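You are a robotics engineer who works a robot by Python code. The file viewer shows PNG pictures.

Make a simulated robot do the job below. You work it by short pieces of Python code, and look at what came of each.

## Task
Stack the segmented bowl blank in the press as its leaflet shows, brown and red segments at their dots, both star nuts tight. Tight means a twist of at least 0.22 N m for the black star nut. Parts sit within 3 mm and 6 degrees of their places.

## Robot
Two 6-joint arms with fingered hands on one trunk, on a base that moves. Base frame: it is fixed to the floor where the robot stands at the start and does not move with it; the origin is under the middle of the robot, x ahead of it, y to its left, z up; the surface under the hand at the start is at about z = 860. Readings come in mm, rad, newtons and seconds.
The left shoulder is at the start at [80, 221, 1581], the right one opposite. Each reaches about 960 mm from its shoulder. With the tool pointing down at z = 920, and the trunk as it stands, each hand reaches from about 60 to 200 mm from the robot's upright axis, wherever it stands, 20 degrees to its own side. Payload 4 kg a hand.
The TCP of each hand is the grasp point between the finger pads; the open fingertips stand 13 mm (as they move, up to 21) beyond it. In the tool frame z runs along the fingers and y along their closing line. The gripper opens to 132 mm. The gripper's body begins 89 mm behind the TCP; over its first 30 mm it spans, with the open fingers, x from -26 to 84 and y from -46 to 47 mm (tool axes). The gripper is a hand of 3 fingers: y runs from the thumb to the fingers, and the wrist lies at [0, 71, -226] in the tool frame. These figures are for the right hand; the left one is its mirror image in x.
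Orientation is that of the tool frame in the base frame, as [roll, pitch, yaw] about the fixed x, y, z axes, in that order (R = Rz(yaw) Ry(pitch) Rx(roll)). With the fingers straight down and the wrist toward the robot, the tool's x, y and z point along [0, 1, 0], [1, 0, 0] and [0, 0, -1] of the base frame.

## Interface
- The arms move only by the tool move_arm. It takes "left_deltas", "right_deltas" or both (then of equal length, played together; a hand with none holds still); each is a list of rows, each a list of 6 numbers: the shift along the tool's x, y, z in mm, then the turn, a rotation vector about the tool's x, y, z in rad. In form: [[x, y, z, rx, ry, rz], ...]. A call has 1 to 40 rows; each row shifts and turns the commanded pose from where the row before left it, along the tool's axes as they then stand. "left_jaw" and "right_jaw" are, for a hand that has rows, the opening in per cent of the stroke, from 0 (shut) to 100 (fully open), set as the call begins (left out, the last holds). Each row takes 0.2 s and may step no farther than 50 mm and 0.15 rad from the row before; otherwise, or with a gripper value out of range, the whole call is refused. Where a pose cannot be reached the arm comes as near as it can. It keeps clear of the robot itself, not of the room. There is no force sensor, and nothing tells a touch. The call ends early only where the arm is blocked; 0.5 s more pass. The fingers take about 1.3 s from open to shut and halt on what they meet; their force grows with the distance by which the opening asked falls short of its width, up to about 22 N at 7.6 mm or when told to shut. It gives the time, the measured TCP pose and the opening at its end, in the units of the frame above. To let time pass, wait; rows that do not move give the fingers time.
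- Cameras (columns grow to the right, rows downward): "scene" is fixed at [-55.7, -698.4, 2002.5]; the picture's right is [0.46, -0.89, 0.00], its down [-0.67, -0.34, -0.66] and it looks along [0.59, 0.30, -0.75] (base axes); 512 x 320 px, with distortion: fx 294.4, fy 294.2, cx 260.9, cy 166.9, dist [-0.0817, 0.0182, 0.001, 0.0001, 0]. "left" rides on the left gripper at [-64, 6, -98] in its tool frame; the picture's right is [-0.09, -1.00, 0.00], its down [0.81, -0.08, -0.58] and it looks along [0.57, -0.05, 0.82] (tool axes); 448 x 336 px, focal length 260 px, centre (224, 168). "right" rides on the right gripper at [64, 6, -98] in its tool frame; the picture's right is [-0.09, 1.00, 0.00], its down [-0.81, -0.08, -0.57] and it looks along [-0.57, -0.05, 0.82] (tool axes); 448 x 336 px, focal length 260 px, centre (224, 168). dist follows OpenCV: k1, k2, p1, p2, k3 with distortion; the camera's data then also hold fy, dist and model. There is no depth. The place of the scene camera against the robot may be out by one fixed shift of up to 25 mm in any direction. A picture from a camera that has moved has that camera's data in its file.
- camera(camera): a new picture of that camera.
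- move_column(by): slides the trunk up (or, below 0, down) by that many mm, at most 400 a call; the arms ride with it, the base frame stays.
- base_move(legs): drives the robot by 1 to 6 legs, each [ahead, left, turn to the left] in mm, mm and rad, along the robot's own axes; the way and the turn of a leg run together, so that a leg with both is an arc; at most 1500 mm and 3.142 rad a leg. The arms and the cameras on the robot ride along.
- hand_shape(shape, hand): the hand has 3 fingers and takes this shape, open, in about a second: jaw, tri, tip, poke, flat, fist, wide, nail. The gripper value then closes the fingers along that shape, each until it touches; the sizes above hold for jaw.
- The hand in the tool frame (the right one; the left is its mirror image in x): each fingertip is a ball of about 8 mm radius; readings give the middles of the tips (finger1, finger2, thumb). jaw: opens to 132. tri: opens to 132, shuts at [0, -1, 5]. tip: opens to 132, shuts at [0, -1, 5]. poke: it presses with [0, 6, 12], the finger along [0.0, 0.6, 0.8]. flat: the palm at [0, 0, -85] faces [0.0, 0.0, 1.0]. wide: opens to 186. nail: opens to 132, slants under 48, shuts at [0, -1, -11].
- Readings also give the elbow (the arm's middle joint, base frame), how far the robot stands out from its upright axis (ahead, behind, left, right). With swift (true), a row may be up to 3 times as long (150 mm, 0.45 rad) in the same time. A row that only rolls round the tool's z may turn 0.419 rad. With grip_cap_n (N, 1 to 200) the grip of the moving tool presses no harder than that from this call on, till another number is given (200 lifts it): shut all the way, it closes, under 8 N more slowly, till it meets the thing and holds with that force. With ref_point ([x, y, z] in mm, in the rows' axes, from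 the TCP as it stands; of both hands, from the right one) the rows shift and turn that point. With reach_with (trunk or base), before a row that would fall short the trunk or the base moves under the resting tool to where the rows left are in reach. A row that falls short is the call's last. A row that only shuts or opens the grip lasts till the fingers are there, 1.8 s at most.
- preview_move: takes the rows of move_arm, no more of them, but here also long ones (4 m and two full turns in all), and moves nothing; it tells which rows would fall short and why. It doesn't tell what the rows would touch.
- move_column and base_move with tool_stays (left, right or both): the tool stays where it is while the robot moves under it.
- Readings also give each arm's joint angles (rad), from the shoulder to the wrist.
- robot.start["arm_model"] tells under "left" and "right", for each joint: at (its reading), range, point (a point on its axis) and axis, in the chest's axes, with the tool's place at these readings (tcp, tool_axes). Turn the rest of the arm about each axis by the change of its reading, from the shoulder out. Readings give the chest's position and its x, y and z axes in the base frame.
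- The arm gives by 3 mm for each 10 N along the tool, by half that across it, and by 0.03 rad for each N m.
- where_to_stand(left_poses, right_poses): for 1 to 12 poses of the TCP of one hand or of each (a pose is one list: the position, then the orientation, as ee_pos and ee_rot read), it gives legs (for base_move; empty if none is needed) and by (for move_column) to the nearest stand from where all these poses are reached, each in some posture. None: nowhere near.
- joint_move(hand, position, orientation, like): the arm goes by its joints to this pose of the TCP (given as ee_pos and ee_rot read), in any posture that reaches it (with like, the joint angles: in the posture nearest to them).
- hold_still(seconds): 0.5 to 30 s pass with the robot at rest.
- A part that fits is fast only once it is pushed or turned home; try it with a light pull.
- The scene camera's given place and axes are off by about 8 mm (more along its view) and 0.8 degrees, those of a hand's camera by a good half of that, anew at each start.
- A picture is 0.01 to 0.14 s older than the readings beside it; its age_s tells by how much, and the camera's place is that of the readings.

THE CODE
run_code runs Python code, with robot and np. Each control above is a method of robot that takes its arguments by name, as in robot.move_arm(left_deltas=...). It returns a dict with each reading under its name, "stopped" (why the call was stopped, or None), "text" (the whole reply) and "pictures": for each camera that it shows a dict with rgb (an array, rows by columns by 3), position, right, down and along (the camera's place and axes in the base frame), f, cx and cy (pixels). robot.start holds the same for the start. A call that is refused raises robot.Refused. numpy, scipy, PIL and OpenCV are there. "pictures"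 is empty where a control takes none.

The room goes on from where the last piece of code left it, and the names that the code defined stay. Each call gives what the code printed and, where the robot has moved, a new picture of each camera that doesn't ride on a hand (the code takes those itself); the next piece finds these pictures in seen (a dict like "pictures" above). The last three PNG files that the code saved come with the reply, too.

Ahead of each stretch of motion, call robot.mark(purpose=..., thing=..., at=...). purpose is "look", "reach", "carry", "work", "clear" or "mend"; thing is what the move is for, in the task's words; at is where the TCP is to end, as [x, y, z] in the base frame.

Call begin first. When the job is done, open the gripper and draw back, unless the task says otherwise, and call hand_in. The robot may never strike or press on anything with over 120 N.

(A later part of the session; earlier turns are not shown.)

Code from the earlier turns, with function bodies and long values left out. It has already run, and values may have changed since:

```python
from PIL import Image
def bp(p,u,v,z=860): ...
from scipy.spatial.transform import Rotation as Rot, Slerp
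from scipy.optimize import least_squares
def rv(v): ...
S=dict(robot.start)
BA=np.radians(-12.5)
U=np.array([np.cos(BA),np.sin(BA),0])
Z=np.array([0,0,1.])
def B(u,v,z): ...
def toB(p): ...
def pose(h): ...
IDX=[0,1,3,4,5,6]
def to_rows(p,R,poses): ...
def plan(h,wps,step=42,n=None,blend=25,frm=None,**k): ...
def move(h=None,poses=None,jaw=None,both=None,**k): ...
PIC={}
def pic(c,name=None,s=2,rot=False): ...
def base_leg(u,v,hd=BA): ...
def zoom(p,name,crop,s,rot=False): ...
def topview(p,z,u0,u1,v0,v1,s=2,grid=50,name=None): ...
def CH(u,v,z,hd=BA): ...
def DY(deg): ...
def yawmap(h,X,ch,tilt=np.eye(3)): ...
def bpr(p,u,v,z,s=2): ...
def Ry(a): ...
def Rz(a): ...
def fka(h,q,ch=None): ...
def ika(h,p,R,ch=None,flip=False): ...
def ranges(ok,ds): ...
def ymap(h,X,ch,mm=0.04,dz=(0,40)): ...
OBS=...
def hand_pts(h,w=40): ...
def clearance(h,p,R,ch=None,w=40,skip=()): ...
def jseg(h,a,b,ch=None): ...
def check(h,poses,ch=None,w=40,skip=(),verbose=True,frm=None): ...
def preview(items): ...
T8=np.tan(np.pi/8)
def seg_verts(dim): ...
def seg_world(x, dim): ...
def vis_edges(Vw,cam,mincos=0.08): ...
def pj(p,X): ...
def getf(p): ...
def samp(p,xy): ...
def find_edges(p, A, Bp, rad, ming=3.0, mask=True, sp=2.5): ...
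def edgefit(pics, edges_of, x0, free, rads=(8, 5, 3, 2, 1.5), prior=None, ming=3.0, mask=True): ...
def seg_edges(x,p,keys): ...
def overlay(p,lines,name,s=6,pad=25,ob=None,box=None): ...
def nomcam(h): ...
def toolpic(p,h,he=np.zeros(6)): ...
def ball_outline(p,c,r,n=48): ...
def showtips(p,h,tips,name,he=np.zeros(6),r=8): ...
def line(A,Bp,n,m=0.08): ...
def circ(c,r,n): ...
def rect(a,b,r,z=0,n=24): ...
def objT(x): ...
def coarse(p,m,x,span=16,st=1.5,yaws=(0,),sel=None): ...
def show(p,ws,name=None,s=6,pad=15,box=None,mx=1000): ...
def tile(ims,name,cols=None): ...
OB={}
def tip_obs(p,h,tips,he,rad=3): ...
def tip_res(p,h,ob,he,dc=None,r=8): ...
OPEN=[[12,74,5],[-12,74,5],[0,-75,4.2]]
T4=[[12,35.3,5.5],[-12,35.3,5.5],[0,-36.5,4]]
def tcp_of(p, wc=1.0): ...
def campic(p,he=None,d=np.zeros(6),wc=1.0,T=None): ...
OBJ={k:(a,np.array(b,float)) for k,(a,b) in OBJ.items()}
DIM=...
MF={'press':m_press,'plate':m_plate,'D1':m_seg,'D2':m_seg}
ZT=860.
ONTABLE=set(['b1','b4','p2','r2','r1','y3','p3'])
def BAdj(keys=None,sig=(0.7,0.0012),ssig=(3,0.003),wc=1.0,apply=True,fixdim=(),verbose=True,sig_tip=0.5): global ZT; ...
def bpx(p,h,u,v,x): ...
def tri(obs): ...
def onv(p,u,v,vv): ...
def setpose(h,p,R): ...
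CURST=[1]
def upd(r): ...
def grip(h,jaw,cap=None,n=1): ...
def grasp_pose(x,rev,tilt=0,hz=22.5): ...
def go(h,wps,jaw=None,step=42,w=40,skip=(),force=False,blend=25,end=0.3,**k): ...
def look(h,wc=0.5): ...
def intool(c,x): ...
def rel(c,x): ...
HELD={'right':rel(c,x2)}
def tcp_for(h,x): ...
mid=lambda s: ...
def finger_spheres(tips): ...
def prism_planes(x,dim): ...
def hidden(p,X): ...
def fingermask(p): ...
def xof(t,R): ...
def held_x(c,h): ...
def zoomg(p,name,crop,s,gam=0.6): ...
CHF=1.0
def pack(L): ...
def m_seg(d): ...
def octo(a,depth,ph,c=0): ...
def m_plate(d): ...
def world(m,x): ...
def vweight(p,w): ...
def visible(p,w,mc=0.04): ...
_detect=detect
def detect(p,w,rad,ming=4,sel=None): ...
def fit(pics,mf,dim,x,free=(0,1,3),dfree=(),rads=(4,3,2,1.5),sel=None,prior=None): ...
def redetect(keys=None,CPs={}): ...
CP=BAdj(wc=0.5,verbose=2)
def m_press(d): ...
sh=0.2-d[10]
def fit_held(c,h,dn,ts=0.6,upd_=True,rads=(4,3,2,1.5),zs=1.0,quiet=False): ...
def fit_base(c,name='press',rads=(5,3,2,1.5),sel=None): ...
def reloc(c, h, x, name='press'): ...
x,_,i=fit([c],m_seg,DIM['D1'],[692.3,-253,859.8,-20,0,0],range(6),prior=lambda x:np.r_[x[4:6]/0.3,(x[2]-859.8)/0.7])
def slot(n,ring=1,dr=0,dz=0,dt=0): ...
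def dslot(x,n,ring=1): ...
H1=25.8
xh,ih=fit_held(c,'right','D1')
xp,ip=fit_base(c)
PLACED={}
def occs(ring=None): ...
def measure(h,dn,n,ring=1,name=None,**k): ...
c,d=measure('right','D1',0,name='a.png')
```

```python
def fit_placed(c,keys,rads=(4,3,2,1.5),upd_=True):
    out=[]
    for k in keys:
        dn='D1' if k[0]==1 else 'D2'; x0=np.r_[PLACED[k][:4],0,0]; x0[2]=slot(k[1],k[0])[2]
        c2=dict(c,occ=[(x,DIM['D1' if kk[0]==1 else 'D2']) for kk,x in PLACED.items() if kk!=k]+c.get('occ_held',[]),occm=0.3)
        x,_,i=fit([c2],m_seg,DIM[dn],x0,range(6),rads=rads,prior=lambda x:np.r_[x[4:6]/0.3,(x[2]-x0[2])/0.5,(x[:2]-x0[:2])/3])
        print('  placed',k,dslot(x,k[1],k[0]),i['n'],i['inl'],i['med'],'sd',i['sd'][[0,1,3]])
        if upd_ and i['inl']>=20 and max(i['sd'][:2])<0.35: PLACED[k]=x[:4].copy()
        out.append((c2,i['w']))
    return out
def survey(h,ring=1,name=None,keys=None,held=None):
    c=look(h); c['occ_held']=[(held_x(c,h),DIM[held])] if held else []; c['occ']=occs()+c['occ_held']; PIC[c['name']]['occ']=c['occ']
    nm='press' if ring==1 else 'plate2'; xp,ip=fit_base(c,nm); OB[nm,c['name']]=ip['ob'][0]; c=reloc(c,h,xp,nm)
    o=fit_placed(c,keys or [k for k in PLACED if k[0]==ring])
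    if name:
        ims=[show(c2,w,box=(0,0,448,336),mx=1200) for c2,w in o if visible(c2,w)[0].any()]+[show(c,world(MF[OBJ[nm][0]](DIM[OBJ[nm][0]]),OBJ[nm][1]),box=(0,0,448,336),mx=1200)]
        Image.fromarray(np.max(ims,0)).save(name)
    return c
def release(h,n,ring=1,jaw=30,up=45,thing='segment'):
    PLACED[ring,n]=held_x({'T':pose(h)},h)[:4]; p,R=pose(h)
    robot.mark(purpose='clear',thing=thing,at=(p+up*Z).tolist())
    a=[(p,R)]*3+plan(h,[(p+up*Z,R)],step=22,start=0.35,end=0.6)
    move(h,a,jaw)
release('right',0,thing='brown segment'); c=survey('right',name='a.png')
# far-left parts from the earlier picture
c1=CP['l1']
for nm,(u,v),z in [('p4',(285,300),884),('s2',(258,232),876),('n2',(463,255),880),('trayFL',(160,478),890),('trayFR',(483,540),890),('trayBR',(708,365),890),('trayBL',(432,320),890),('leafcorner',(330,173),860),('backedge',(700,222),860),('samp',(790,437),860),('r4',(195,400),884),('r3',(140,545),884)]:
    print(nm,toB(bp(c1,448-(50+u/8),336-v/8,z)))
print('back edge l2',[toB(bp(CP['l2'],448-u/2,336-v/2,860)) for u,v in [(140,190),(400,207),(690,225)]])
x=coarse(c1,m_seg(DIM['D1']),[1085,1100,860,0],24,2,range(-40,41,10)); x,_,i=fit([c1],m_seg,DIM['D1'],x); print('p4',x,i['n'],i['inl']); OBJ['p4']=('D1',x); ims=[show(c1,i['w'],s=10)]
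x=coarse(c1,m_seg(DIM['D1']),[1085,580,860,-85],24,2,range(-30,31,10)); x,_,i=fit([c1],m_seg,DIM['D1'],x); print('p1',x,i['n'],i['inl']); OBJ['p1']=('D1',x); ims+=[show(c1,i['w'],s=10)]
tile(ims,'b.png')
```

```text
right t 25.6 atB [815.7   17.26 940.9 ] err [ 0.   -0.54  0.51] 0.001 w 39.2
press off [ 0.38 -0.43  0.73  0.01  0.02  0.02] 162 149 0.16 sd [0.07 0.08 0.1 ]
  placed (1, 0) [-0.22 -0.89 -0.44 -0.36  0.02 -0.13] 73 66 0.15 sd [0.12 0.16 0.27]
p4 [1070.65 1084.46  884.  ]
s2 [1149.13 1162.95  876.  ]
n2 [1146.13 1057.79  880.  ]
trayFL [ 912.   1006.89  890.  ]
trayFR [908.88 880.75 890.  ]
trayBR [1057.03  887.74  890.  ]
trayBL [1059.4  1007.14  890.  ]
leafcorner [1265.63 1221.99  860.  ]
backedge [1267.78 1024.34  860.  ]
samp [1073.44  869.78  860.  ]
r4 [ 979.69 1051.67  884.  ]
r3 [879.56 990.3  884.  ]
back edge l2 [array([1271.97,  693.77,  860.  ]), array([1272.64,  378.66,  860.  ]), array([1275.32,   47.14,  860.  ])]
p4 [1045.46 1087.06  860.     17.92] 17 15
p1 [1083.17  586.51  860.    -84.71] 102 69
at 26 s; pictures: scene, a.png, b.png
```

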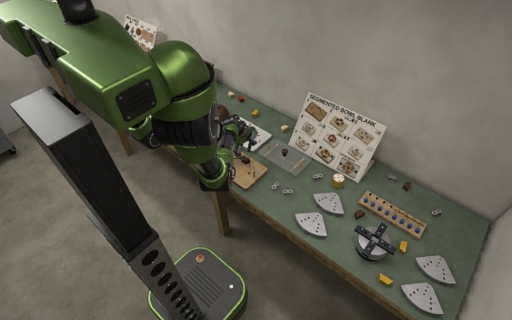

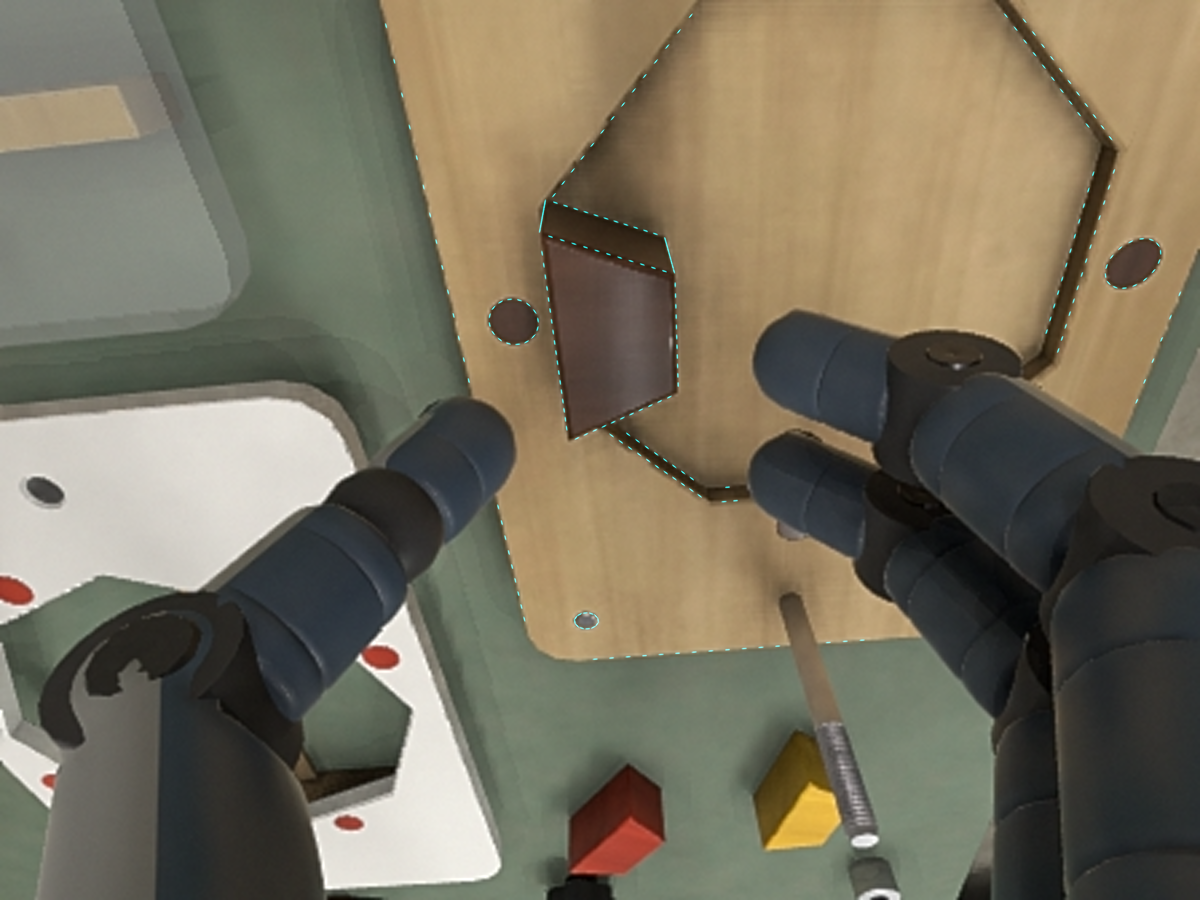

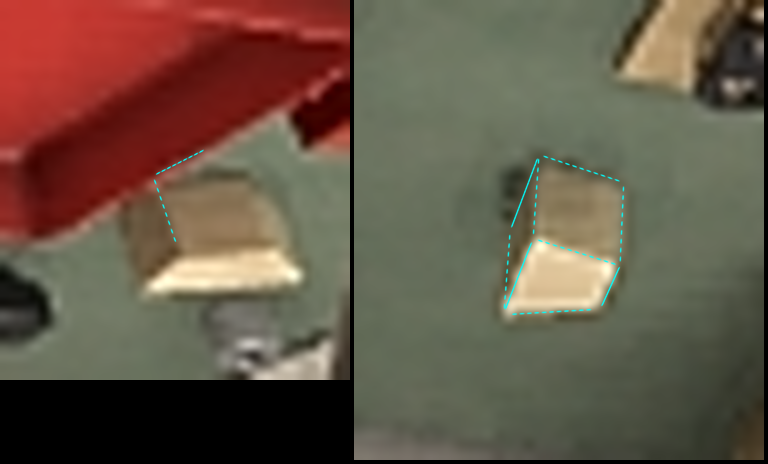

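```python
c1['nomask']=True
x=coarse(c1,m_seg(DIM['D1']),[1072,1084,860,0],12,2,range(-40,41,10)); x,_,i=fit([c1],m_seg,DIM['D1'],x); print('p4',x,i['n'],i['inl']); OBJ['p4']=('D1',x); show(c1,i['w'],'a.png',s=10)
OBS['tray']=[905,1062,878,1010,892]; OBS['rodL']=[766,775,118,127,955]; OBS['rodR']=[766,775,-89,-80,955]; OBS['wall'][0]=1275
OBS['knob']=[945,1000,-135,-85,950]; OBS['bowl']=[900,1040,345,490,930]
def hand_pts(h,w=40):
    s=1 if h=='right' else -1; y=w/2+8
    f=finger_spheres([[12,y,5],[-12,y,5],[0,-y-1,4]])[::2]
    L=[((0,-20,-105),30),((0,20,-105),30),((s*64,6,-104),24),((s*55,10,-130),24),((0,5,-145),42),((0,35,-185),48),((0,71,-226),66)]
    return np.vstack([f[:,:3],np.array([l[0] for l in L],float)]),np.r_[f[:,3],[l[1] for l in L]]
def basepos(): x,y,h=S['robot x, y, heading']; return toB([x,y,0])[:2]
def chz(): return S['chest position'][2]
def test(h,P_,bu,bv,cz=None,w=50,dzs=(0,45)):
    ch=CH(bu,bv,cz or chz()+2); out=[]
    for dz in dzs:
        q,m=ika(h,P_[0]+dz*Z,P_[1],ch); out.append(m)
    return 'marg %s q %s clear %s'%(np.round(out,2),np.round(q[IDX],2),clearance(h,*P_,ch,w,skip=('table',)))
gl=grasp_pose(OBJ['p4'][1],True); gr=grasp_pose(OBJ['p2'][1],True)
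for st in [(540,560),(560,560),(580,560),(560,530)]:
    print(st,test('left',gl,*st),'\n   ',test('right',gr,*st))
print(chz(),basepos())
```

```text
p4 [1070.88 1088.1   860.     30.96] 113 87
(540, 560) marg [-0.03 -0.04] q [ 0.61  0.27  1.18  0.06 -0.75  3.05] clear (np.float64(34.86417611208133), 'tray', 4) 
    marg [0.03 0.32] q [-0.3   0.47  0.88 -0.38 -0.72 -2.56] clear (np.float64(10.809125596037802), 'wall', 28)
(560, 560) marg [ 0.01 -0.01] q [ 0.63  0.22  1.25  0.09 -0.77  3.01] clear (np.float64(34.86417611208133), 'tray', 4) 
    marg [0.17 0.44] q [-0.31  0.4   1.   -0.37 -0.76 -2.56] clear (np.float64(10.809125596037802), 'wall', 28)
(580, 560) marg [0.05 0.03] q [ 0.66  0.18  1.31  0.11 -0.79  2.98] clear (np.float64(34.86417611208133), 'tray', 4) 
    marg [0.31 0.44] q [-0.32  0.33  1.1  -0.37 -0.8  -2.56] clear (np.float64(10.809125596037802), 'wall', 28)
(560, 530) marg [0.1  0.07] q [ 0.68  0.28  1.17  0.14 -0.75  2.94] clear (np.float64(34.86417611208133), 'tray', 4) 
    marg [0.1  0.39] q [-0.37  0.43  0.94 -0.42 -0.76 -2.48] clear (np.float64(10.809125596037802), 'wall', 28)
1581.2 [288.28 -42.72]
at 26 s; pictures: a.png
```

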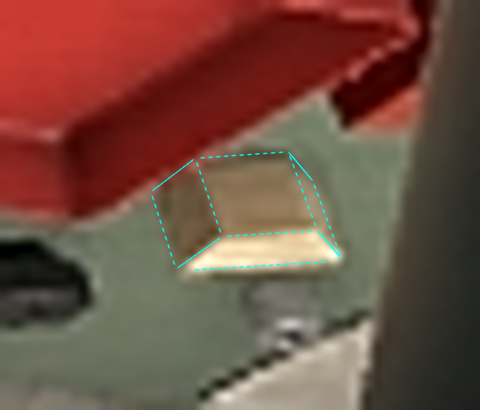

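```python
def relpose(du,dv,z,d,tilt=0):
    b=basepos(); return B(b[0]+du,b[1]+dv,z),DY(d)@rv([np.radians(tilt),0,0])
def go2(wl,wr,jl=None,jr=None,step=42,w=(40,40),skip=(),force=False,blend=30,**k):
    a=plan('left',wl,step=step,blend=blend); b=plan('right',wr,step=step,blend=blend); n=max(len(a),len(b))
    a=plan('left',wl,n=n,blend=blend); b=plan('right',wr,n=n,blend=blend)
    ok=check('left',a,w=w[0],skip=skip)&check('right',b,w=w[1],skip=skip)
    Ll,rl=hand_pts('left',w[0]); Lr,rr=hand_pts('right',w[1])
    dm=min((np.linalg.norm((pa+Ll@Ra.T)[:,None]-(pb+Lr@Rb.T)[None],axis=2)-rl[:,None]-rr[None]).min() for (pa,Ra),(pb,Rb) in zip(a,b)); print('hands apart %.0f'%dm)
    if not((ok or force) and dm>15 and n<=40 and preview({'left':a,'right':b})): raise RuntimeError('path not ok')
    return move(both={'left':(a,jl),'right':(b,jr)},**k)
def base_path(pts,hd=BA,**k):
    legs=[]; keep=S['robot x, y, heading']
    for u,v in pts:
        legs.append(base_leg(u,v,hd)); T=B(u,v,0); S['robot x, y, heading']=[T[0],T[1],hd]
    S['robot x, y, heading']=keep
    r=upd(robot.base_move(legs=legs,**k)); print('t',S['t'],'base',basepos(),'%.3f'%S['robot x, y, heading'][2],'L',toB(pose('left')[0]),'R',toB(pose('right')[0])); return r
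gl=grasp_pose(OBJ['p4'][1],True); print(test('left',gl,500,800))
robot.mark(purpose='reach',thing='pale segment',at=gl[0].tolist())
p0,R0=pose('right')
go2([relpose(520,290,1010,-149)],[(p0+70*Z,R0),relpose(490,-90,1050,175)],jl=42,jr=42,w=(132,54))
base_path([(420,510),(500,800)])
c=look('left'); zoom(c,'a.png',(0,0,448,336),3)
```

```text
marg [0.56 0.48] q [ 0.07  0.14  1.35 -0.39 -0.89 -2.52] clear (np.float64(34.86417611208133), 'tray', 4)
left rows 11 dq 0.10 margin 0.32 clear 80 ('rodL', 0, 10) q [0.08, 0.01, 1.76, -0.32, -1.13, -2.64]
right rows 11 dq 0.10 margin 0.33 clear 62 ('rodR', 0, 5) q [-0.37, -0.02, 1.9, -0.31, -1.25, -2.67]
hands apart 82
left t 28.4 atB [ 809.2  247.1 1010.4] err [ 0.92 -0.18  0.4 ] 0.003 w 55.5
right t 28.4 atB [ 777.47 -134.62 1048.6 ] err [-0.81 -1.9  -1.4 ] 0.005 w 54.5
t 33.6 base [493.51 790.45] -0.210 L [1013.8  1078.49 1011.4 ] R [ 982.94  697.48 1048.1 ]
at 34 s; pictures: scene, a.png
```

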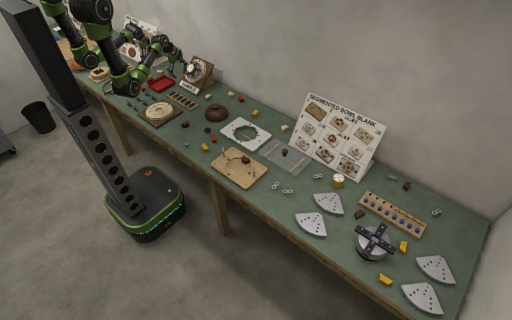

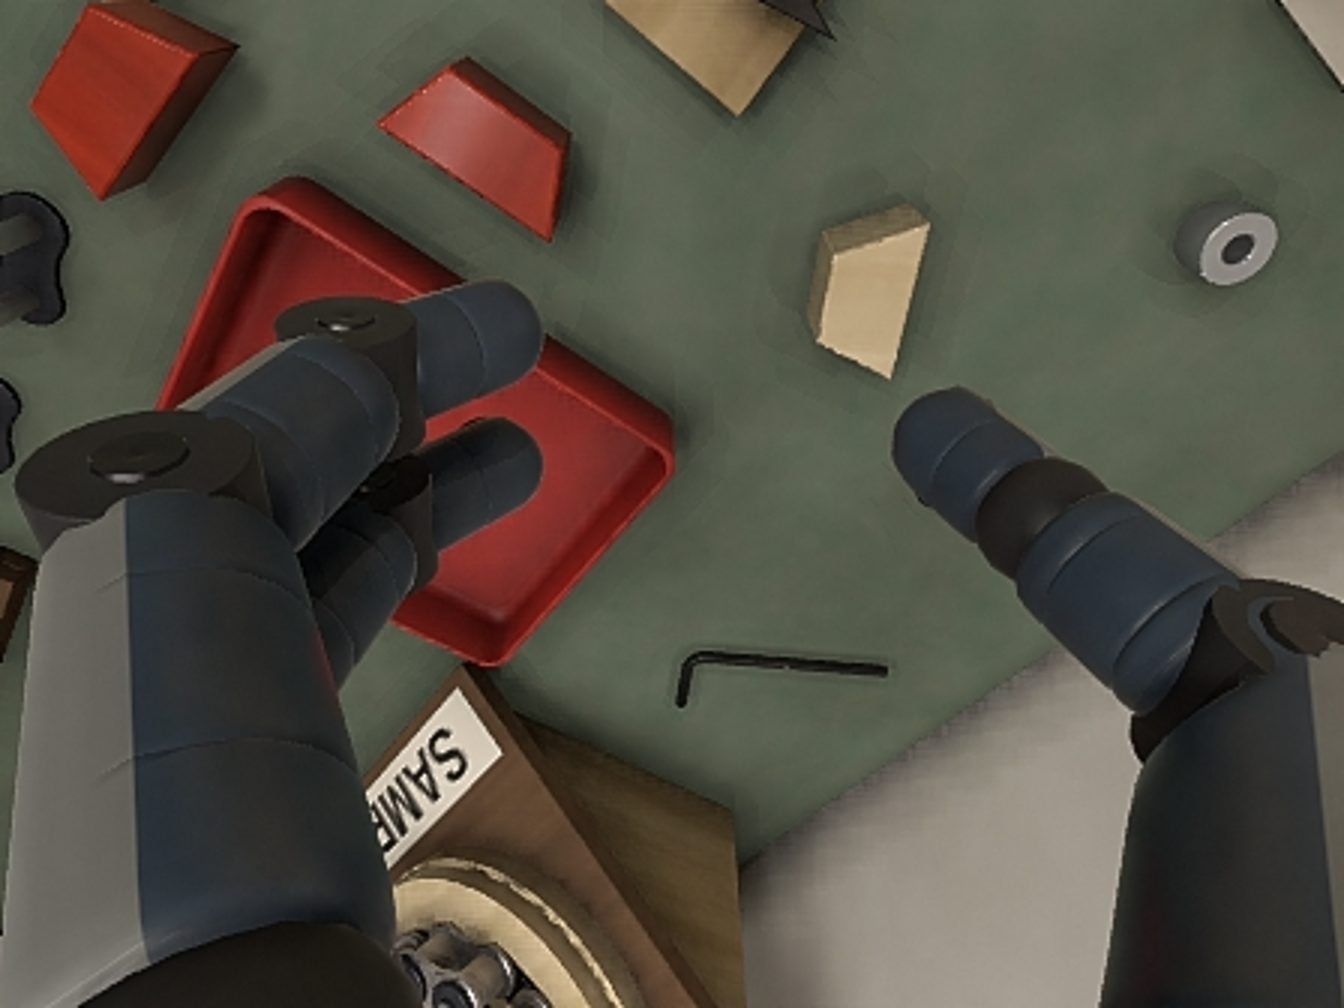

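```python
CURST[0]=1
def find_seg(c,name,dn,x0,span=10,yaws=(-6,-3,0,3,6),st=1.5,store=True):
    x0=np.array(x0,float); x0[2]=ZT
    x=coarse(c,m_seg(DIM[dn]),x0,span,st,yaws); x,_,i=fit([c],m_seg,DIM[dn],x,rads=(4,3)); 
    x,_,i=fit([c],m_seg,DIM[dn],x,range(4),rads=(2.5,1.5),prior=lambda x:np.r_[(x[2]-ZT)/0.8])
    print(name,x,i['n'],i['inl'],i['med'],'sd',i['sd'])
    if store and i['inl']>0.55*i['n'] and i['inl']>25: OBJ[name]=(dn,x.copy()); ONTABLE.add(name); OB[name,c['name']]=i['ob'][0]
    return x,i
def px(c,u,v,z=885,s=3): return toB(bp(c,u/s,v/s,z))
x,i=find_seg(c,'p4','D1',OBJ['p4'][1]); ws=[i['w']]
x,i=find_seg(c,'r4','D2',[*px(c,490,140)[:2],860,-90],6,range(-20,21,5)); ws.append(i['w'])
x,i=find_seg(c,'r3','D2',[*px(c,105,85)[:2],860,0],6,range(-40,41,5)); ws.append(i['w'])
print('s2',px(c,1238,248,875),'tray',[px(c,u,v,890) for u,v in[(255,185),(678,455),(490,668)]])
show(c,ws,'a.png',box=(0,0,448,170),mx=1340)
pic('scene','s4',3); topview(PIC['s4'],875,640,1300,-350,650,1.4,50,name='b.png');
```

```text
p4 [1073.02 1089.51  859.04   33.23] 99 95 0.13 sd [0.28 0.13 0.61 0.43]
r4 [ 958.43 1058.99  859.62  -89.72] 96 69 0.29 sd [0.12 0.18 0.64 0.43]
r3 [ 872.01 1010.2   859.86  -11.05] 94 82 0.15 sd [0.26 0.33 0.59 0.25]
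s2 [1154.98 1168.64  875.  ] tray [array([ 912.87, 1014.47,  890.  ]), array([1056.99, 1014.64,  890.  ]), array([1057.05,  886.4 ,  890.  ])]
at 34 s; pictures: a.png, s4.png, b.png
```

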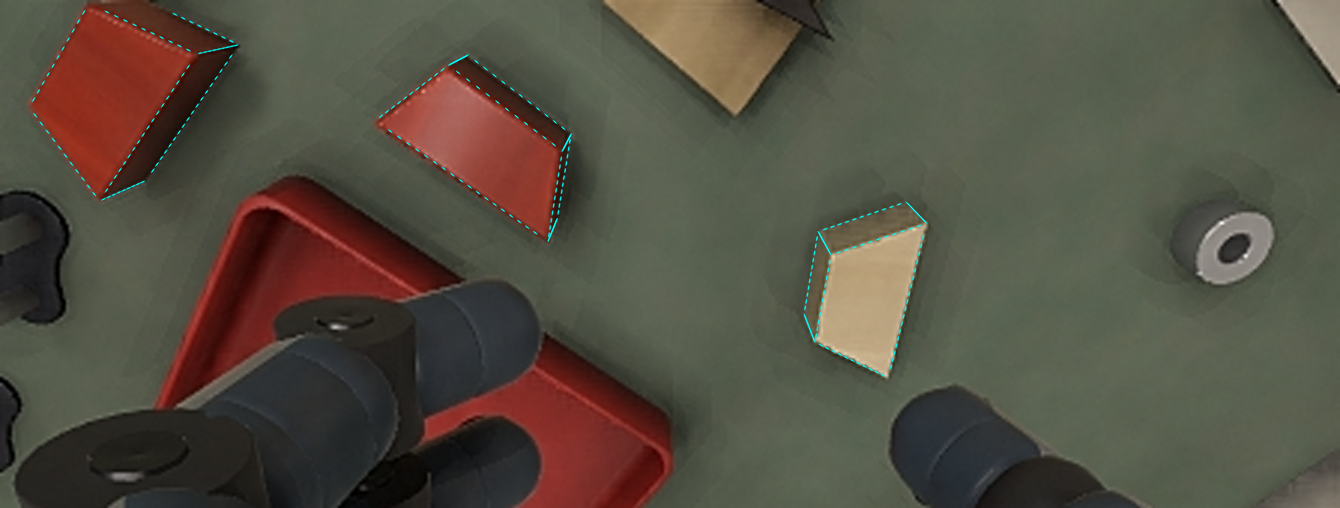

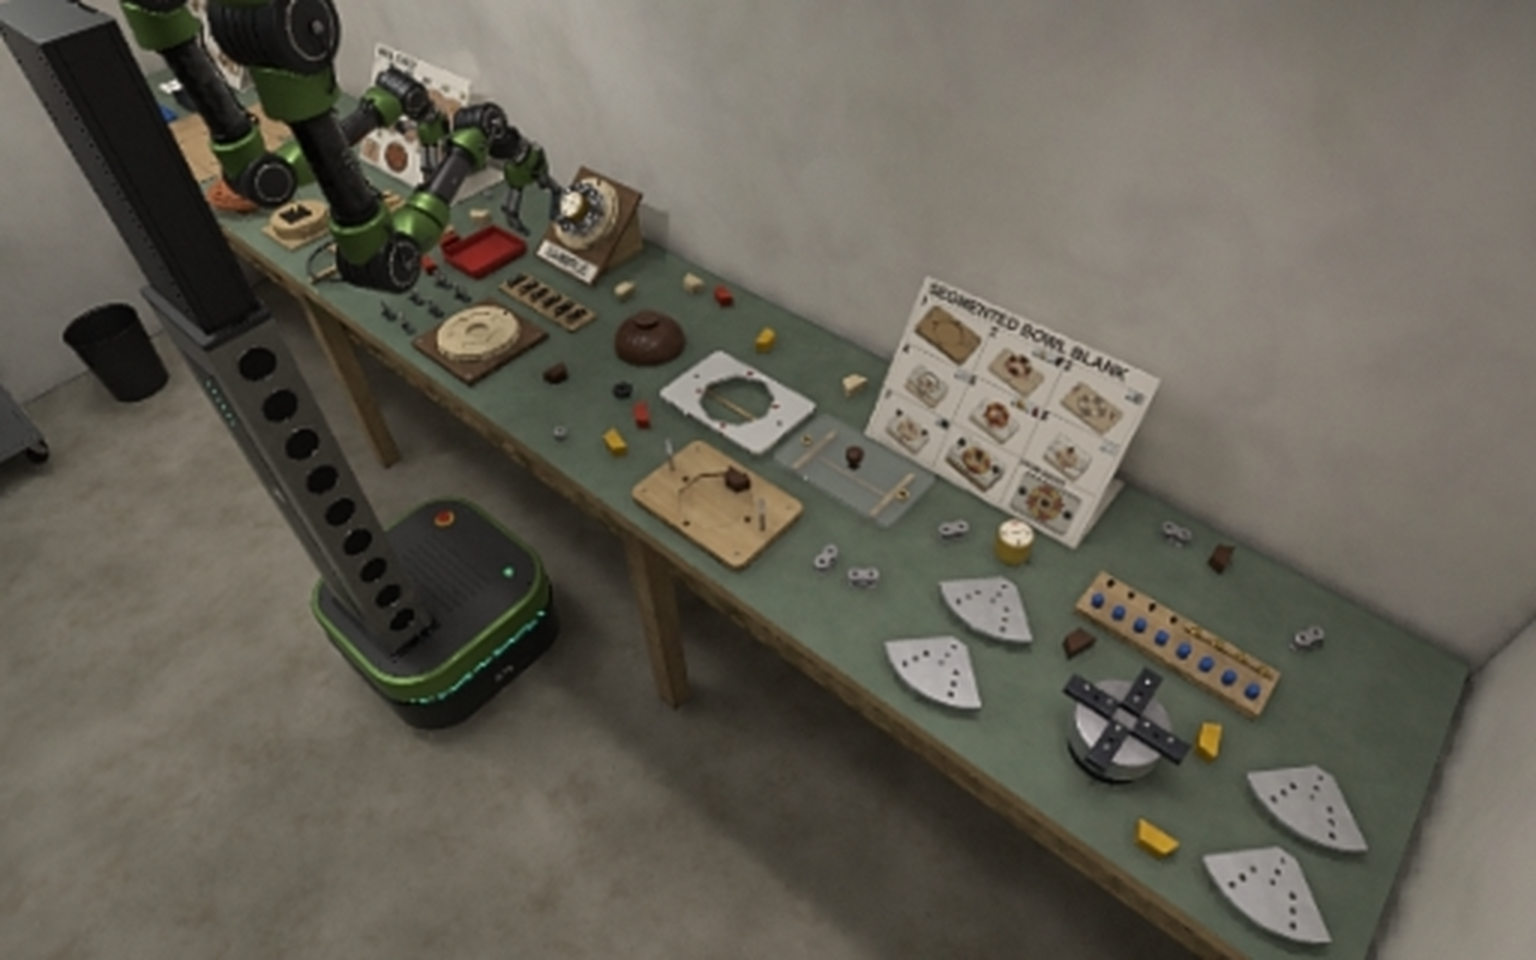

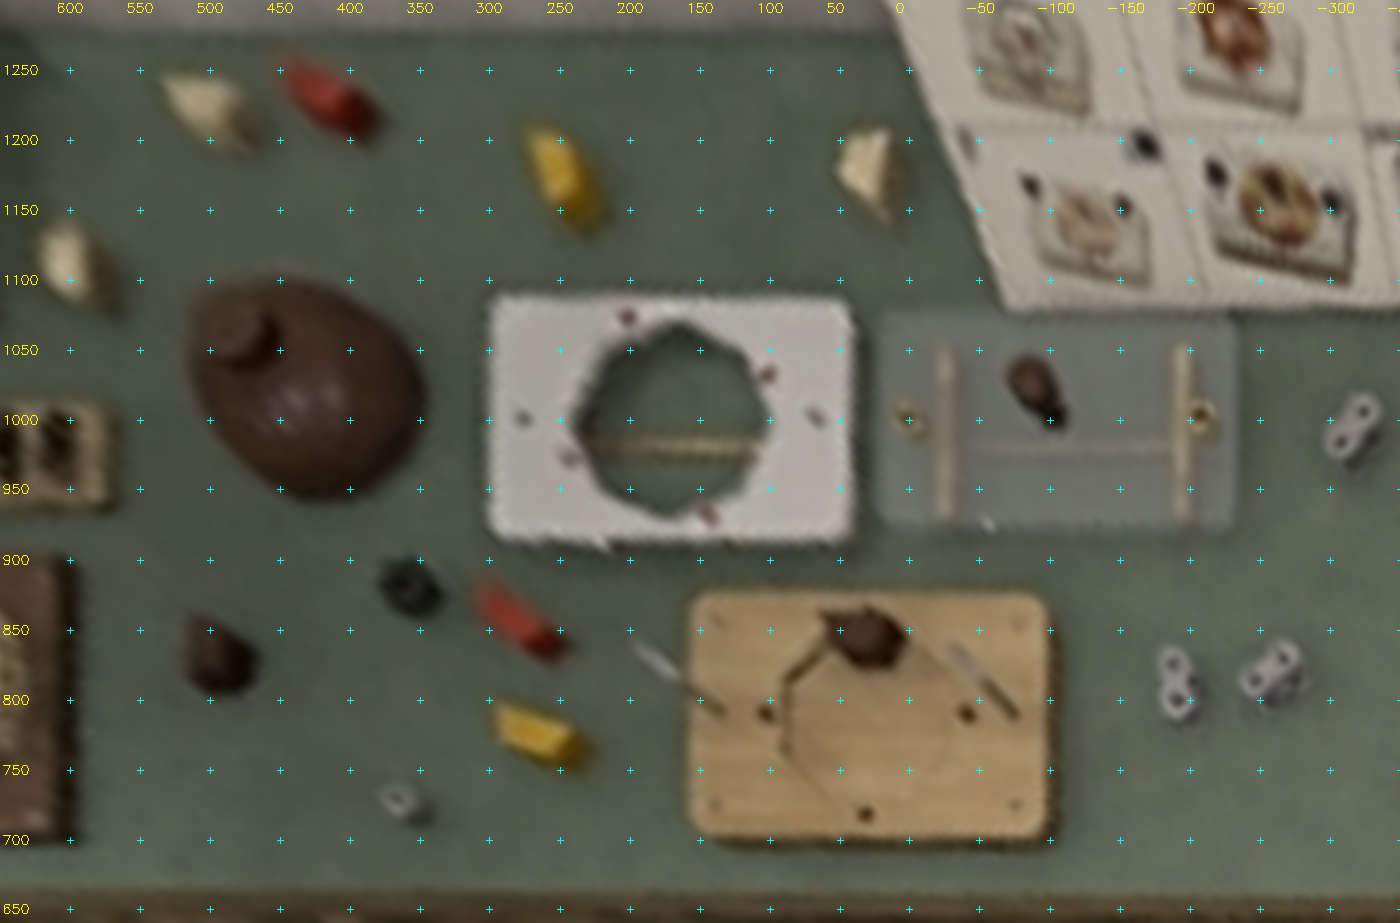

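```python
def grasp_pose(x,rev,tilt=0,hz=22.7):
    d=x[3]+(180 if rev else 0); R=DY(d)@rv([np.radians(tilt),0,0])
    c=B(x[0],x[1],ZT+hz-4.6)
    return c-R@np.array([0,-1.2,4.6]),R
GR={}
def approach(h,name,rev,thing,via=(),up=38,tilt=0,w=54,jaw=None,skip=()):
    g=grasp_pose(OBJ[name][1],rev,tilt); GR[h]=(name,rev,tilt)
    robot.mark(purpose='reach',thing=thing,at=g[0].tolist())
    go(h,list(via)+[(g[0]+up*Z,g[1]),g],step=38,w=w,blend=16,jaw=jaw,skip=skip,end=0.25)
    return recheck(h)
def recheck(h,span=4):
    name,rev,tilt=GR[h]; c=look(h); dn=OBJ[name][0]; x,i=find_seg(c,name,dn,OBJ[name][1],span,(-2,0,2),1)
    t,a=intool(c,x); good=i['inl']>0.55*i['n'] and i['inl']>25
    print('in tool',t,'yaw %.1f'%a,'good',good); show(c,i['w'],'a.png',box=(0,0,448,336),mx=800)
    ok=good and abs(t[0])<(1.3 if rev else 2.2) and abs(t[1]+1.2)<3 and abs(t[2]-22.5)<1.8 and abs(a)<3
    return ok,good,c,x
def close(h,c,x,cap=15):
    dn=OBJ[GR[h][0]][0]; HELD[h]=rel(c,x); grip(h,0,cap=cap); c=look(h); fit_held(c,h,dn,rads=(6,4,3,2,1.5),ts=0.4,zs=0.6); return c
def pick(h,name,rev,thing,**k):
    ok,good,c,x=approach(h,name,rev,thing,**k)
    if good and not ok:
        go(h,[grasp_pose(x,rev,GR[h][2])],step=6,w=54); ok,good,c,x=recheck(h); ok=good and abs(intool(c,x)[0][0])<2.5
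    if ok:
        c=close(h,c,x); show(c,world(m_seg(DIM[OBJ[name][0]]),held_x(c,h)),'a.png',box=(0,0,448,336),mx=800)
    return ok
ok=pick('left','p4',True,'pale segment'); print(ok)
```

```text
left rows 6 dq 0.17 margin 0.38 clear 8 ('table', 0, 5) q [0.09, 0.23, 1.1, -0.46, -0.74, -2.41]
left t 35.2 atB [1072.8  1091.88  882.3 ] err [ 0.79  3.03 -0.05] 0.007 w 55.9
p4 [1073.36 1090.36  858.96   32.82] 80 67 0.17 sd [0.11 0.1  0.24 0.22]
in tool [ 2.34  0.66 22.94] yaw 0.2 good True
left rows 2 dq 0.01 margin 0.58 clear 8 ('table', 0, 0) q [0.08, 0.22, 1.12, -0.46, -0.75, -2.41]
left t 36.0 atB [1072.94 1088.94  882.9 ] err [ 0.6  -0.77  0.55] 0.007 w 55.9
p4 [1073.36 1089.44  860.27   33.01] 79 65 0.2 sd [0.12 0.1  0.26 0.24]
in tool [ 0.5  -0.42 22.76] yaw 0.0 good True
grip left t 38.0 w 25.0 [[-12.0, 19.5, 4.6], [11.4, 19.3, 4.9], [0.1, -17.3, 3.7]] [1073.23 1088.59  882.8 ]
held [1071.96 1088.48  860.6    32.46   -0.19   -0.43] in tool [ 0.12  1.29 22.37] change [-1.65 -0.61  0.39 -0.55 -0.23 -0.44] 68 48 0.31
True
at 38 s; pictures: scene, a.png
```

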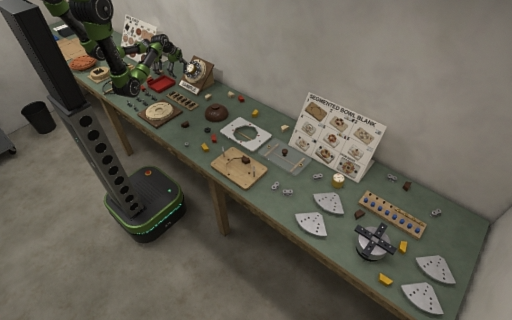

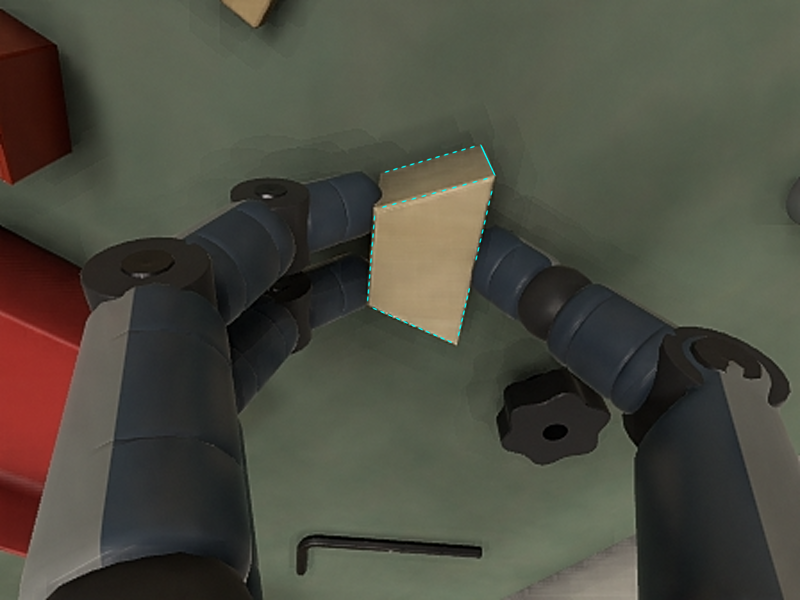

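```python
def jw(h,a,b,ch=None): return jseg(h,a,b,ch)
p0,R0=pose('left'); L1=(p0+70*Z-15*U,R0); L2=relpose(420,400,1030,75)
print(ika('left',*L2))
wl=[(p0+30*Z,R0),L1]+jw('left',L1,L2); a=plan('left',wl,step=46); check('left',a,w=26); print(np.array([toB(x[0]) for x in a])[::3])
robot.mark(purpose='carry',thing='pale segment',at=L2[0].tolist())
if len(a)<=40 and preview({'left':a}):
    move('left',a)
    gr=grasp_pose(OBJ['p2'][1],True); print(test('right',gr,575,565))
    robot.mark(purpose='reach',thing='pale segment',at=gr[0].tolist())
    base_path([(580,570)])
    c=look('right'); x,i=find_seg(c,'p2','D1',OBJ['p2'][1]); ws=[i['w']]
    x,i=find_seg(c,'p1','D1',OBJ['p1'][1]); ws+=[i['w']]
    show(c,ws,'a.png',box=(0,0,448,336),mx=1340)
```

```text
(array([ 0.59,  0.15,  0.  ,  1.64,  0.58, -2.27,  0.98]), np.float64(-0.2658691605124255))
left rows 34 dq 0.17 margin -0.27 clear 29 ('table', 0, 0) q [0.59, 0.16, 1.64, 0.58, -2.27, 0.98]
[[1072.96 1089.16  903.22]
 [1056.15 1077.39  953.94]
 [1059.57 1063.61  961.99]
 [1068.28 1059.02  975.36]
 [1078.14 1065.5   990.25]
 [1084.49 1082.43 1003.15]
 [1082.89 1106.88 1011.58]
 [1069.81 1134.24 1014.91]
 [1043.2  1159.38 1014.75]
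 [1002.73 1178.07 1015.  ]
 [ 949.94 1188.31 1021.16]
 [ 913.7  1190.84 1029.97]]
left hand would fall short: row 28, 29, 30, 31, 32, 33, 34 (row 28: joint 5 at its end (1 is at the shoulder); short by 7.0 mm and 0.052 rad; no clear posture reaches the last pose from here; it does with the base 0.0 mm ahead and 200.0 to the left; it does with the tool turned by [0.471, -0.244, 0.0] rad about the base axes; with reach_with the robot looks for a place from which the rows are in reach)
left fingertips at the last pose, as now bent (base frame): [[1169.0, 976.0, 1024.0], [1148.0, 987.0, 1024.0], [1142.0, 948.0, 1026.0]]
at 38 s; pictures: scene
```

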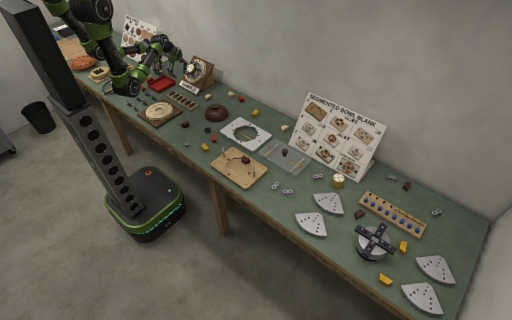

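```python
L1=(p0+110*Z-50*U,R0); L2=relpose(430,380,1040,115)
print(ika('left',*L2))
wl=[(p0+40*Z,R0),L1]+jw('left',L1,L2); a=plan('left',wl,step=47); ok=check('left',a,w=26); print(np.array([toB(x[0]) for x in a])[::4]); print(check('left',a[3:],w=26))
if ok and len(a)<=40 and preview({'left':a}):
    robot.mark(purpose='carry',thing='pale segment',at=L2[0].tolist())
    move('left',a)
    gr=grasp_pose(OBJ['p2'][1],True); print(test('right',gr,575,565))
    robot.mark(purpose='reach',thing='pale segment',at=gr[0].tolist())
    base_path([(580,570)])
    c=look('right'); x,i=find_seg(c,'p2','D1',OBJ['p2'][1]); ws=[i['w']]
    x,i=find_seg(c,'p1','D1',OBJ['p1'][1]); ws+=[i['w']]
    show(c,ws,'a.png',box=(0,0,448,336),mx=1340)
```

```text
(array([ 0.6 ,  0.04,  0.  ,  1.81,  0.74, -1.89,  1.63]), np.float64(0.11931650271544592))
left rows 39 dq 0.21 margin 0.12 clear 30 ('table', 0, 0) q [0.6, 0.04, 1.81, 0.74, -1.89, 1.63]
[[1072.97 1089.16  903.98]
 [1027.66 1073.09  993.89]
 [1047.22 1049.72 1008.5 ]
 [1072.67 1049.34 1032.84]
 [1093.12 1073.04 1055.63]
 [1098.79 1113.06 1067.61]
 [1083.74 1155.65 1065.11]
 [1047.62 1185.93 1051.9 ]
 [ 995.37 1193.48 1038.33]
 [ 937.18 1177.23 1037.4 ]]
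left rows 36 dq 0.57 margin 0.12 clear 60 ('leafb3', 0, 21) q [0.6, 0.04, 1.81, 0.74, -1.89, 1.63]
False
left t 46.4 atB [ 926.19 1170.61 1037.8 ] err [ 2.49 -0.22 -2.17] 0.006 w 24.5
marg [0.28 0.43] q [-0.31  0.34  1.08 -0.36 -0.79 -2.58] clear (np.float64(11.506768615842248), 'wall', 28)
t 49.1 base [582.19 569.71] -0.218 L [1017.14  947.92 1036.5 ] R [1069.45  479.13 1048.7 ]
p2 [1196.41  490.15  859.55   -3.95] 99 89 0.16 sd [0.38 0.28 0.7  0.5 ]
p1 [1083.62  585.76  859.82  -85.41] 85 74 0.16 sd [0.22 0.57 0.73 0.93]
at 49 s; pictures: scene, a.png
```

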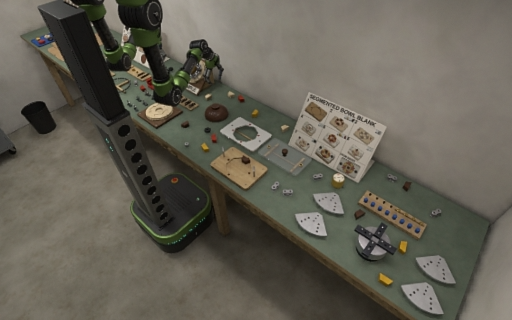

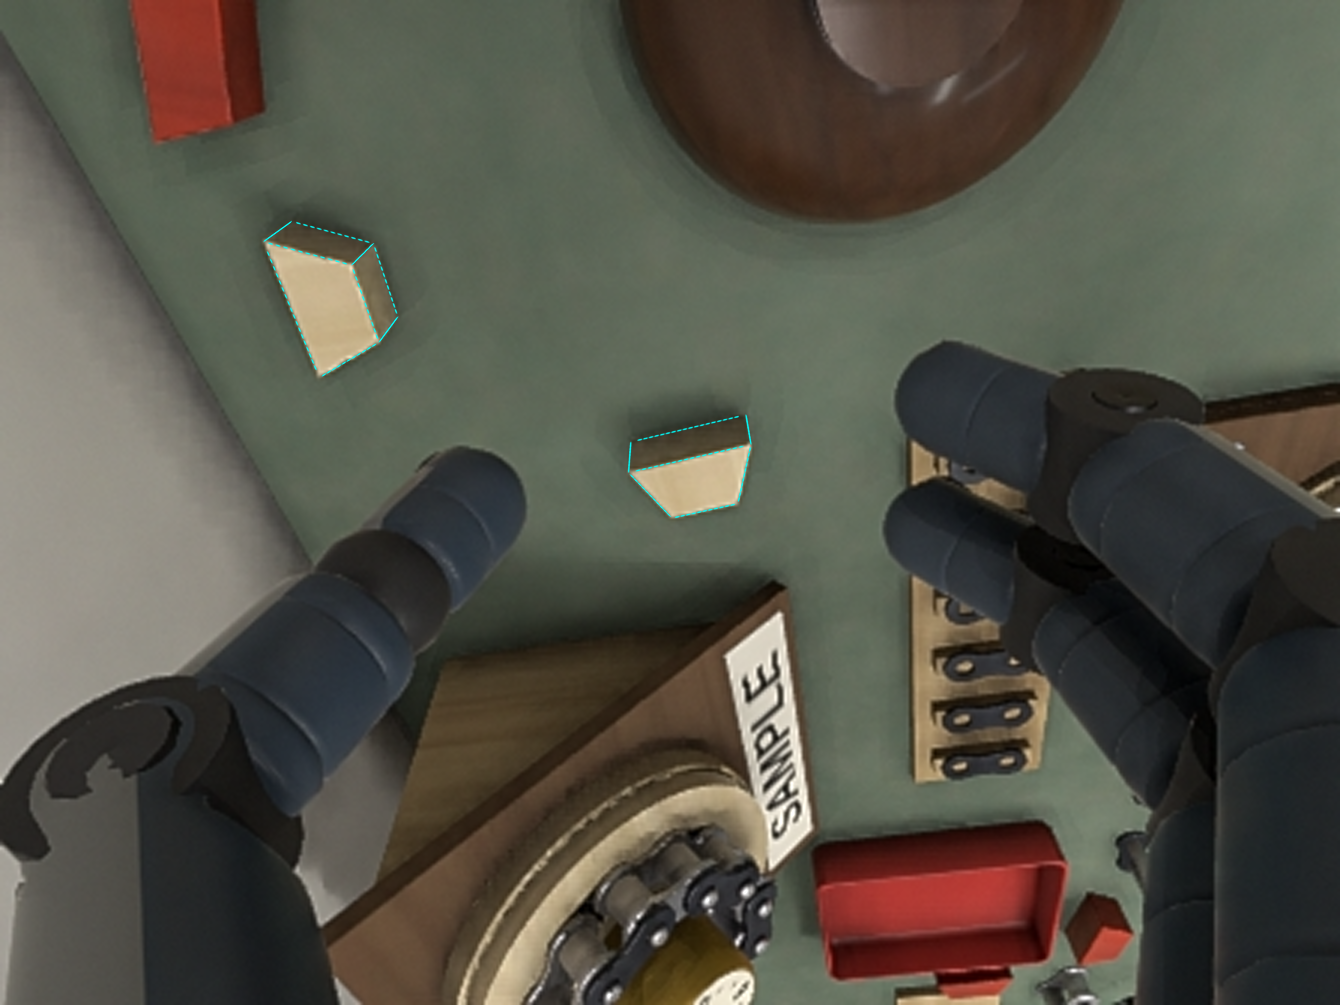

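```python
print('back edge',[px(c,u,v,860,2.99) for u,v in[(5,45),(180,340),(305,555)]])
OBJ['p1']=('D1',x)
ok=pick('right','p2',True,'pale segment',jaw=35,w=46); print(ok)
```

```text
back edge [array([1271.41,  398.13,  860.  ]), array([1270.79,  498.54,  860.  ]), array([1271.28,  607.14,  860.  ])]
right rows 8 dq 0.19 margin 0.33 clear 8 ('table', 0, 7) q [-0.3, 0.38, 0.89, -0.4, -0.64, -2.53]
right t 51.3 atB [1195.21  489.39  881.8 ] err [-0.   -0.85 -0.55] 0.005 w 45.6
p2 [1196.25  490.11  859.17   -4.1 ] 80 67 0.22 sd [0.06 0.15 0.22 0.23]
in tool [-0.37 -1.27 23.2 ] yaw 0.3 good True
grip right t 53.0 w 22.6 [[11.5, 20.7, 4.8], [-12.0, 19.5, 4.8], [0.0, -18.4, 2.6]] [1195.22  488.88  881.5 ]
held [1193.79  490.74  859.04   -3.53    0.11   -0.21] in tool [-1.35  1.22 23.04] change [-2.42  1.15  0.16  0.61  0.11 -0.21] 67 52 0.25
True
at 53 s; pictures: scene, a.png
```

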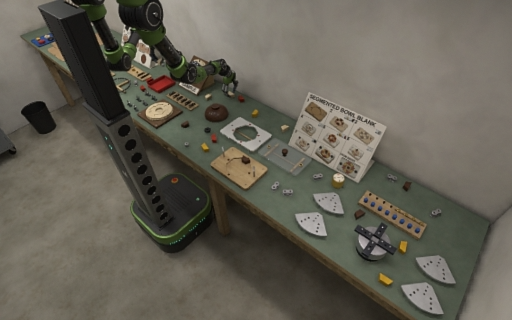

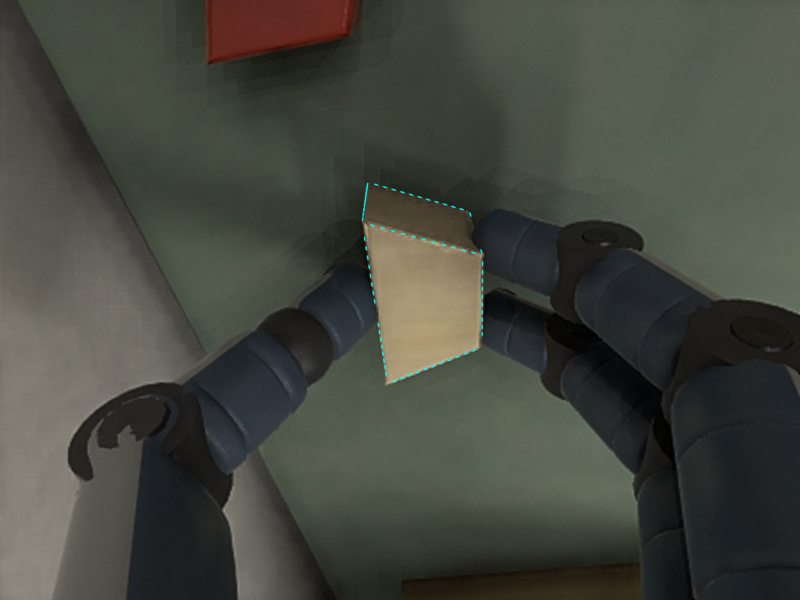

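```python
def run(h,a,jaw=None,w=26,skip=(),**k):
    ok=check(h,a,w=w,skip=skip)
    if not(ok and len(a)<=40 and preview({h:a})): raise RuntimeError('path not ok')
    return move(h,a,jaw,**k)
p0,R0=pose('right'); L1=(p0+130*Z-140*U,R0); L2=relpose(440,-340,1040,-112); print(ika('right',*L2))
wl=[(p0+45*Z-8*U,R0),L1]+jw('right',L1,L2); a=plan('right',wl,step=49.5,start=0.4); print(np.array([toB(x[0]) for x in a])[::4],len(a))
check('right',a,w=26); check('right',a[5:],w=26)
```

```text
(array([ 0.5 ,  0.02,  0.  ,  1.83,  0.73, -1.86,  1.66]), np.float64(0.15008383389428248))
[[1191.57  489.21  901.08]
 [1056.78  490.67 1010.7 ]
 [1062.82  510.2  1018.31]
 [1089.73  514.74 1038.07]
 [1126.52  494.46 1060.9 ]
 [1159.75  448.51 1076.86]
 [1176.29  385.15 1079.79]
 [1167.78  318.86 1069.54]
 [1133.39  265.12 1052.3 ]
 [1079.91  234.81 1038.81]
 [1026.76  229.47 1039.33]] 42
right rows 42 dq 0.24 margin 0.15 clear 20 ('wall', 28, 0) q [0.5, 0.02, 1.83, 0.73, -1.86, 1.66]
right rows 37 dq 0.95 margin 0.15 clear 67 ('bowl', 0, 0) q [0.5, 0.02, 1.83, 0.73, -1.86, 1.66]
at 53 s; pictures: none, as the robot has not moved
```

```python
def preview(items):
    a={h+'_deltas':to_rows(*pose(h),ps) for h,ps in items.items()}
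    tx=robot.preview_move(**a)['text']; ok='every row is in reach' in tx
    if not ok: print(tx)
    return ok
a=plan('right',wl,step=56,start=0.3)
robot.mark(purpose='carry',thing='pale segment',at=B(740,-320,1040).tolist())
run('right',a,swift=True)
robot.mark(purpose='carry',thing='pale segment',at=tcp_for('left',slot(225))[0].tolist())
base_path([(415,520),(300,20)])
for h,n in[('left',225),('right',135)]:
    c=look(h); fit_held(c,h,'D1'); print(test(h,tcp_for(h,slot(n)),*basepos(),w=26,dzs=(0,20,45,80)))
```

```text
right rows 37 dq 0.28 margin 0.15 clear 19 ('wall', 28, 0) q [0.5, 0.02, 1.83, 0.73, -1.86, 1.66]
right t 61.1 atB [1021.79  231.14 1041.4 ] err [-0.42  1.41  1.38] 0.007 w 22.8
t 65.5 base [293.73  12.16] -0.228 L [ 730.86  388.39 1037.6 ] R [ 731.39 -328.28 1041.8 ]
held [ 730.66  389.14 1014.91  -65.49   -0.52   -0.2 ] in tool [ 0.2   0.35 22.37] change [ 0.3  -0.89  0.    1.36  0.08  0.18] 65 48 0.29
marg [0.38 0.32 0.26 0.18] q [-0.45  0.2   1.42  0.68 -1.83  1.33] clear (np.float64(29.276707232608835), 'rodR', 34)
held [ 729.75 -327.75 1019.26   66.39   -0.02   -0.06] in tool [-1.98 -0.28 23.32] change [-0.01  1.63 -0.28 -1.41  0.23 -0.12] 61 40 0.28
marg [0.39 0.34 0.28 0.19] q [-0.48  0.23  1.39  0.67 -1.82  1.35] clear (np.float64(29.438514359965282), 'rodL', 34)
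at 65 s; pictures: scene
```

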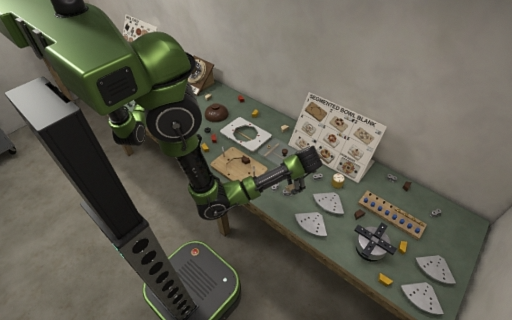

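```python
def mixR(Ra,Rb,s): return Ra@rv(Rot.from_matrix(Ra.T@Rb).as_rotvec()*s)
def to_hover(h,n,ring,thing,dz=16,dr=-1.,ztop=1000,joint=False,pre=(),step=44,**k):
    hv=tcp_for(h,slot(n,ring,dz=dz,dr=dr)); top=(np.r_[hv[0][:2],max(ztop-12,hv[0][2]+30)],hv[1]); p0,R0=pre[-1] if pre else pose(h)
    robot.mark(purpose='carry',thing=thing,at=tcp_for(h,slot(n,ring))[0].tolist())
    if joint: wl=list(pre)+jseg(h,(p0,R0),top)+[hv]
    else:
        m=p0+(top[0]-p0)*0.85; m[2]=max(ztop,m[2]); wl=list(pre)+[(m,mixR(R0,hv[1],0.95)),(top[0]-12*Z,hv[1]),hv]
    a=plan(h,wl,step=step,blend=30,end=0.2)
    return run(h,a,**k)
to_hover('left',225,1,'pale segment')
c,d=measure('left','D1',225,name='a.png',rads=(6,4,3,2,1.5))
```

```text
left rows 14 dq 0.12 margin 0.07 clear 39 ('table', 0, 13) q [-0.44, 0.24, 1.18, 0.65, -1.67, 1.2]
left t 69.4 atB [737.91 -17.19 913.3 ] err [ 0.5  -2.8   0.03] 0.005 w 24.7
held [ 738.82  -16.62  890.71 -135.92   -0.      0.55] in tool [-0.37  0.65 22.26] change [ 0.61 -0.2   0.11 -1.08  0.01  0.3 ] 65 46 0.2
press off [ 0.53  0.78 -0.52 -0.04 -0.02  0.  ] 113 97 0.21 sd [0.09 0.09 0.1 ]
>> dr dt dz dyaw tilt [ 0.89  2.82 16.33 -0.92 -0.01  0.56]
at 69 s; pictures: scene, a.png
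```

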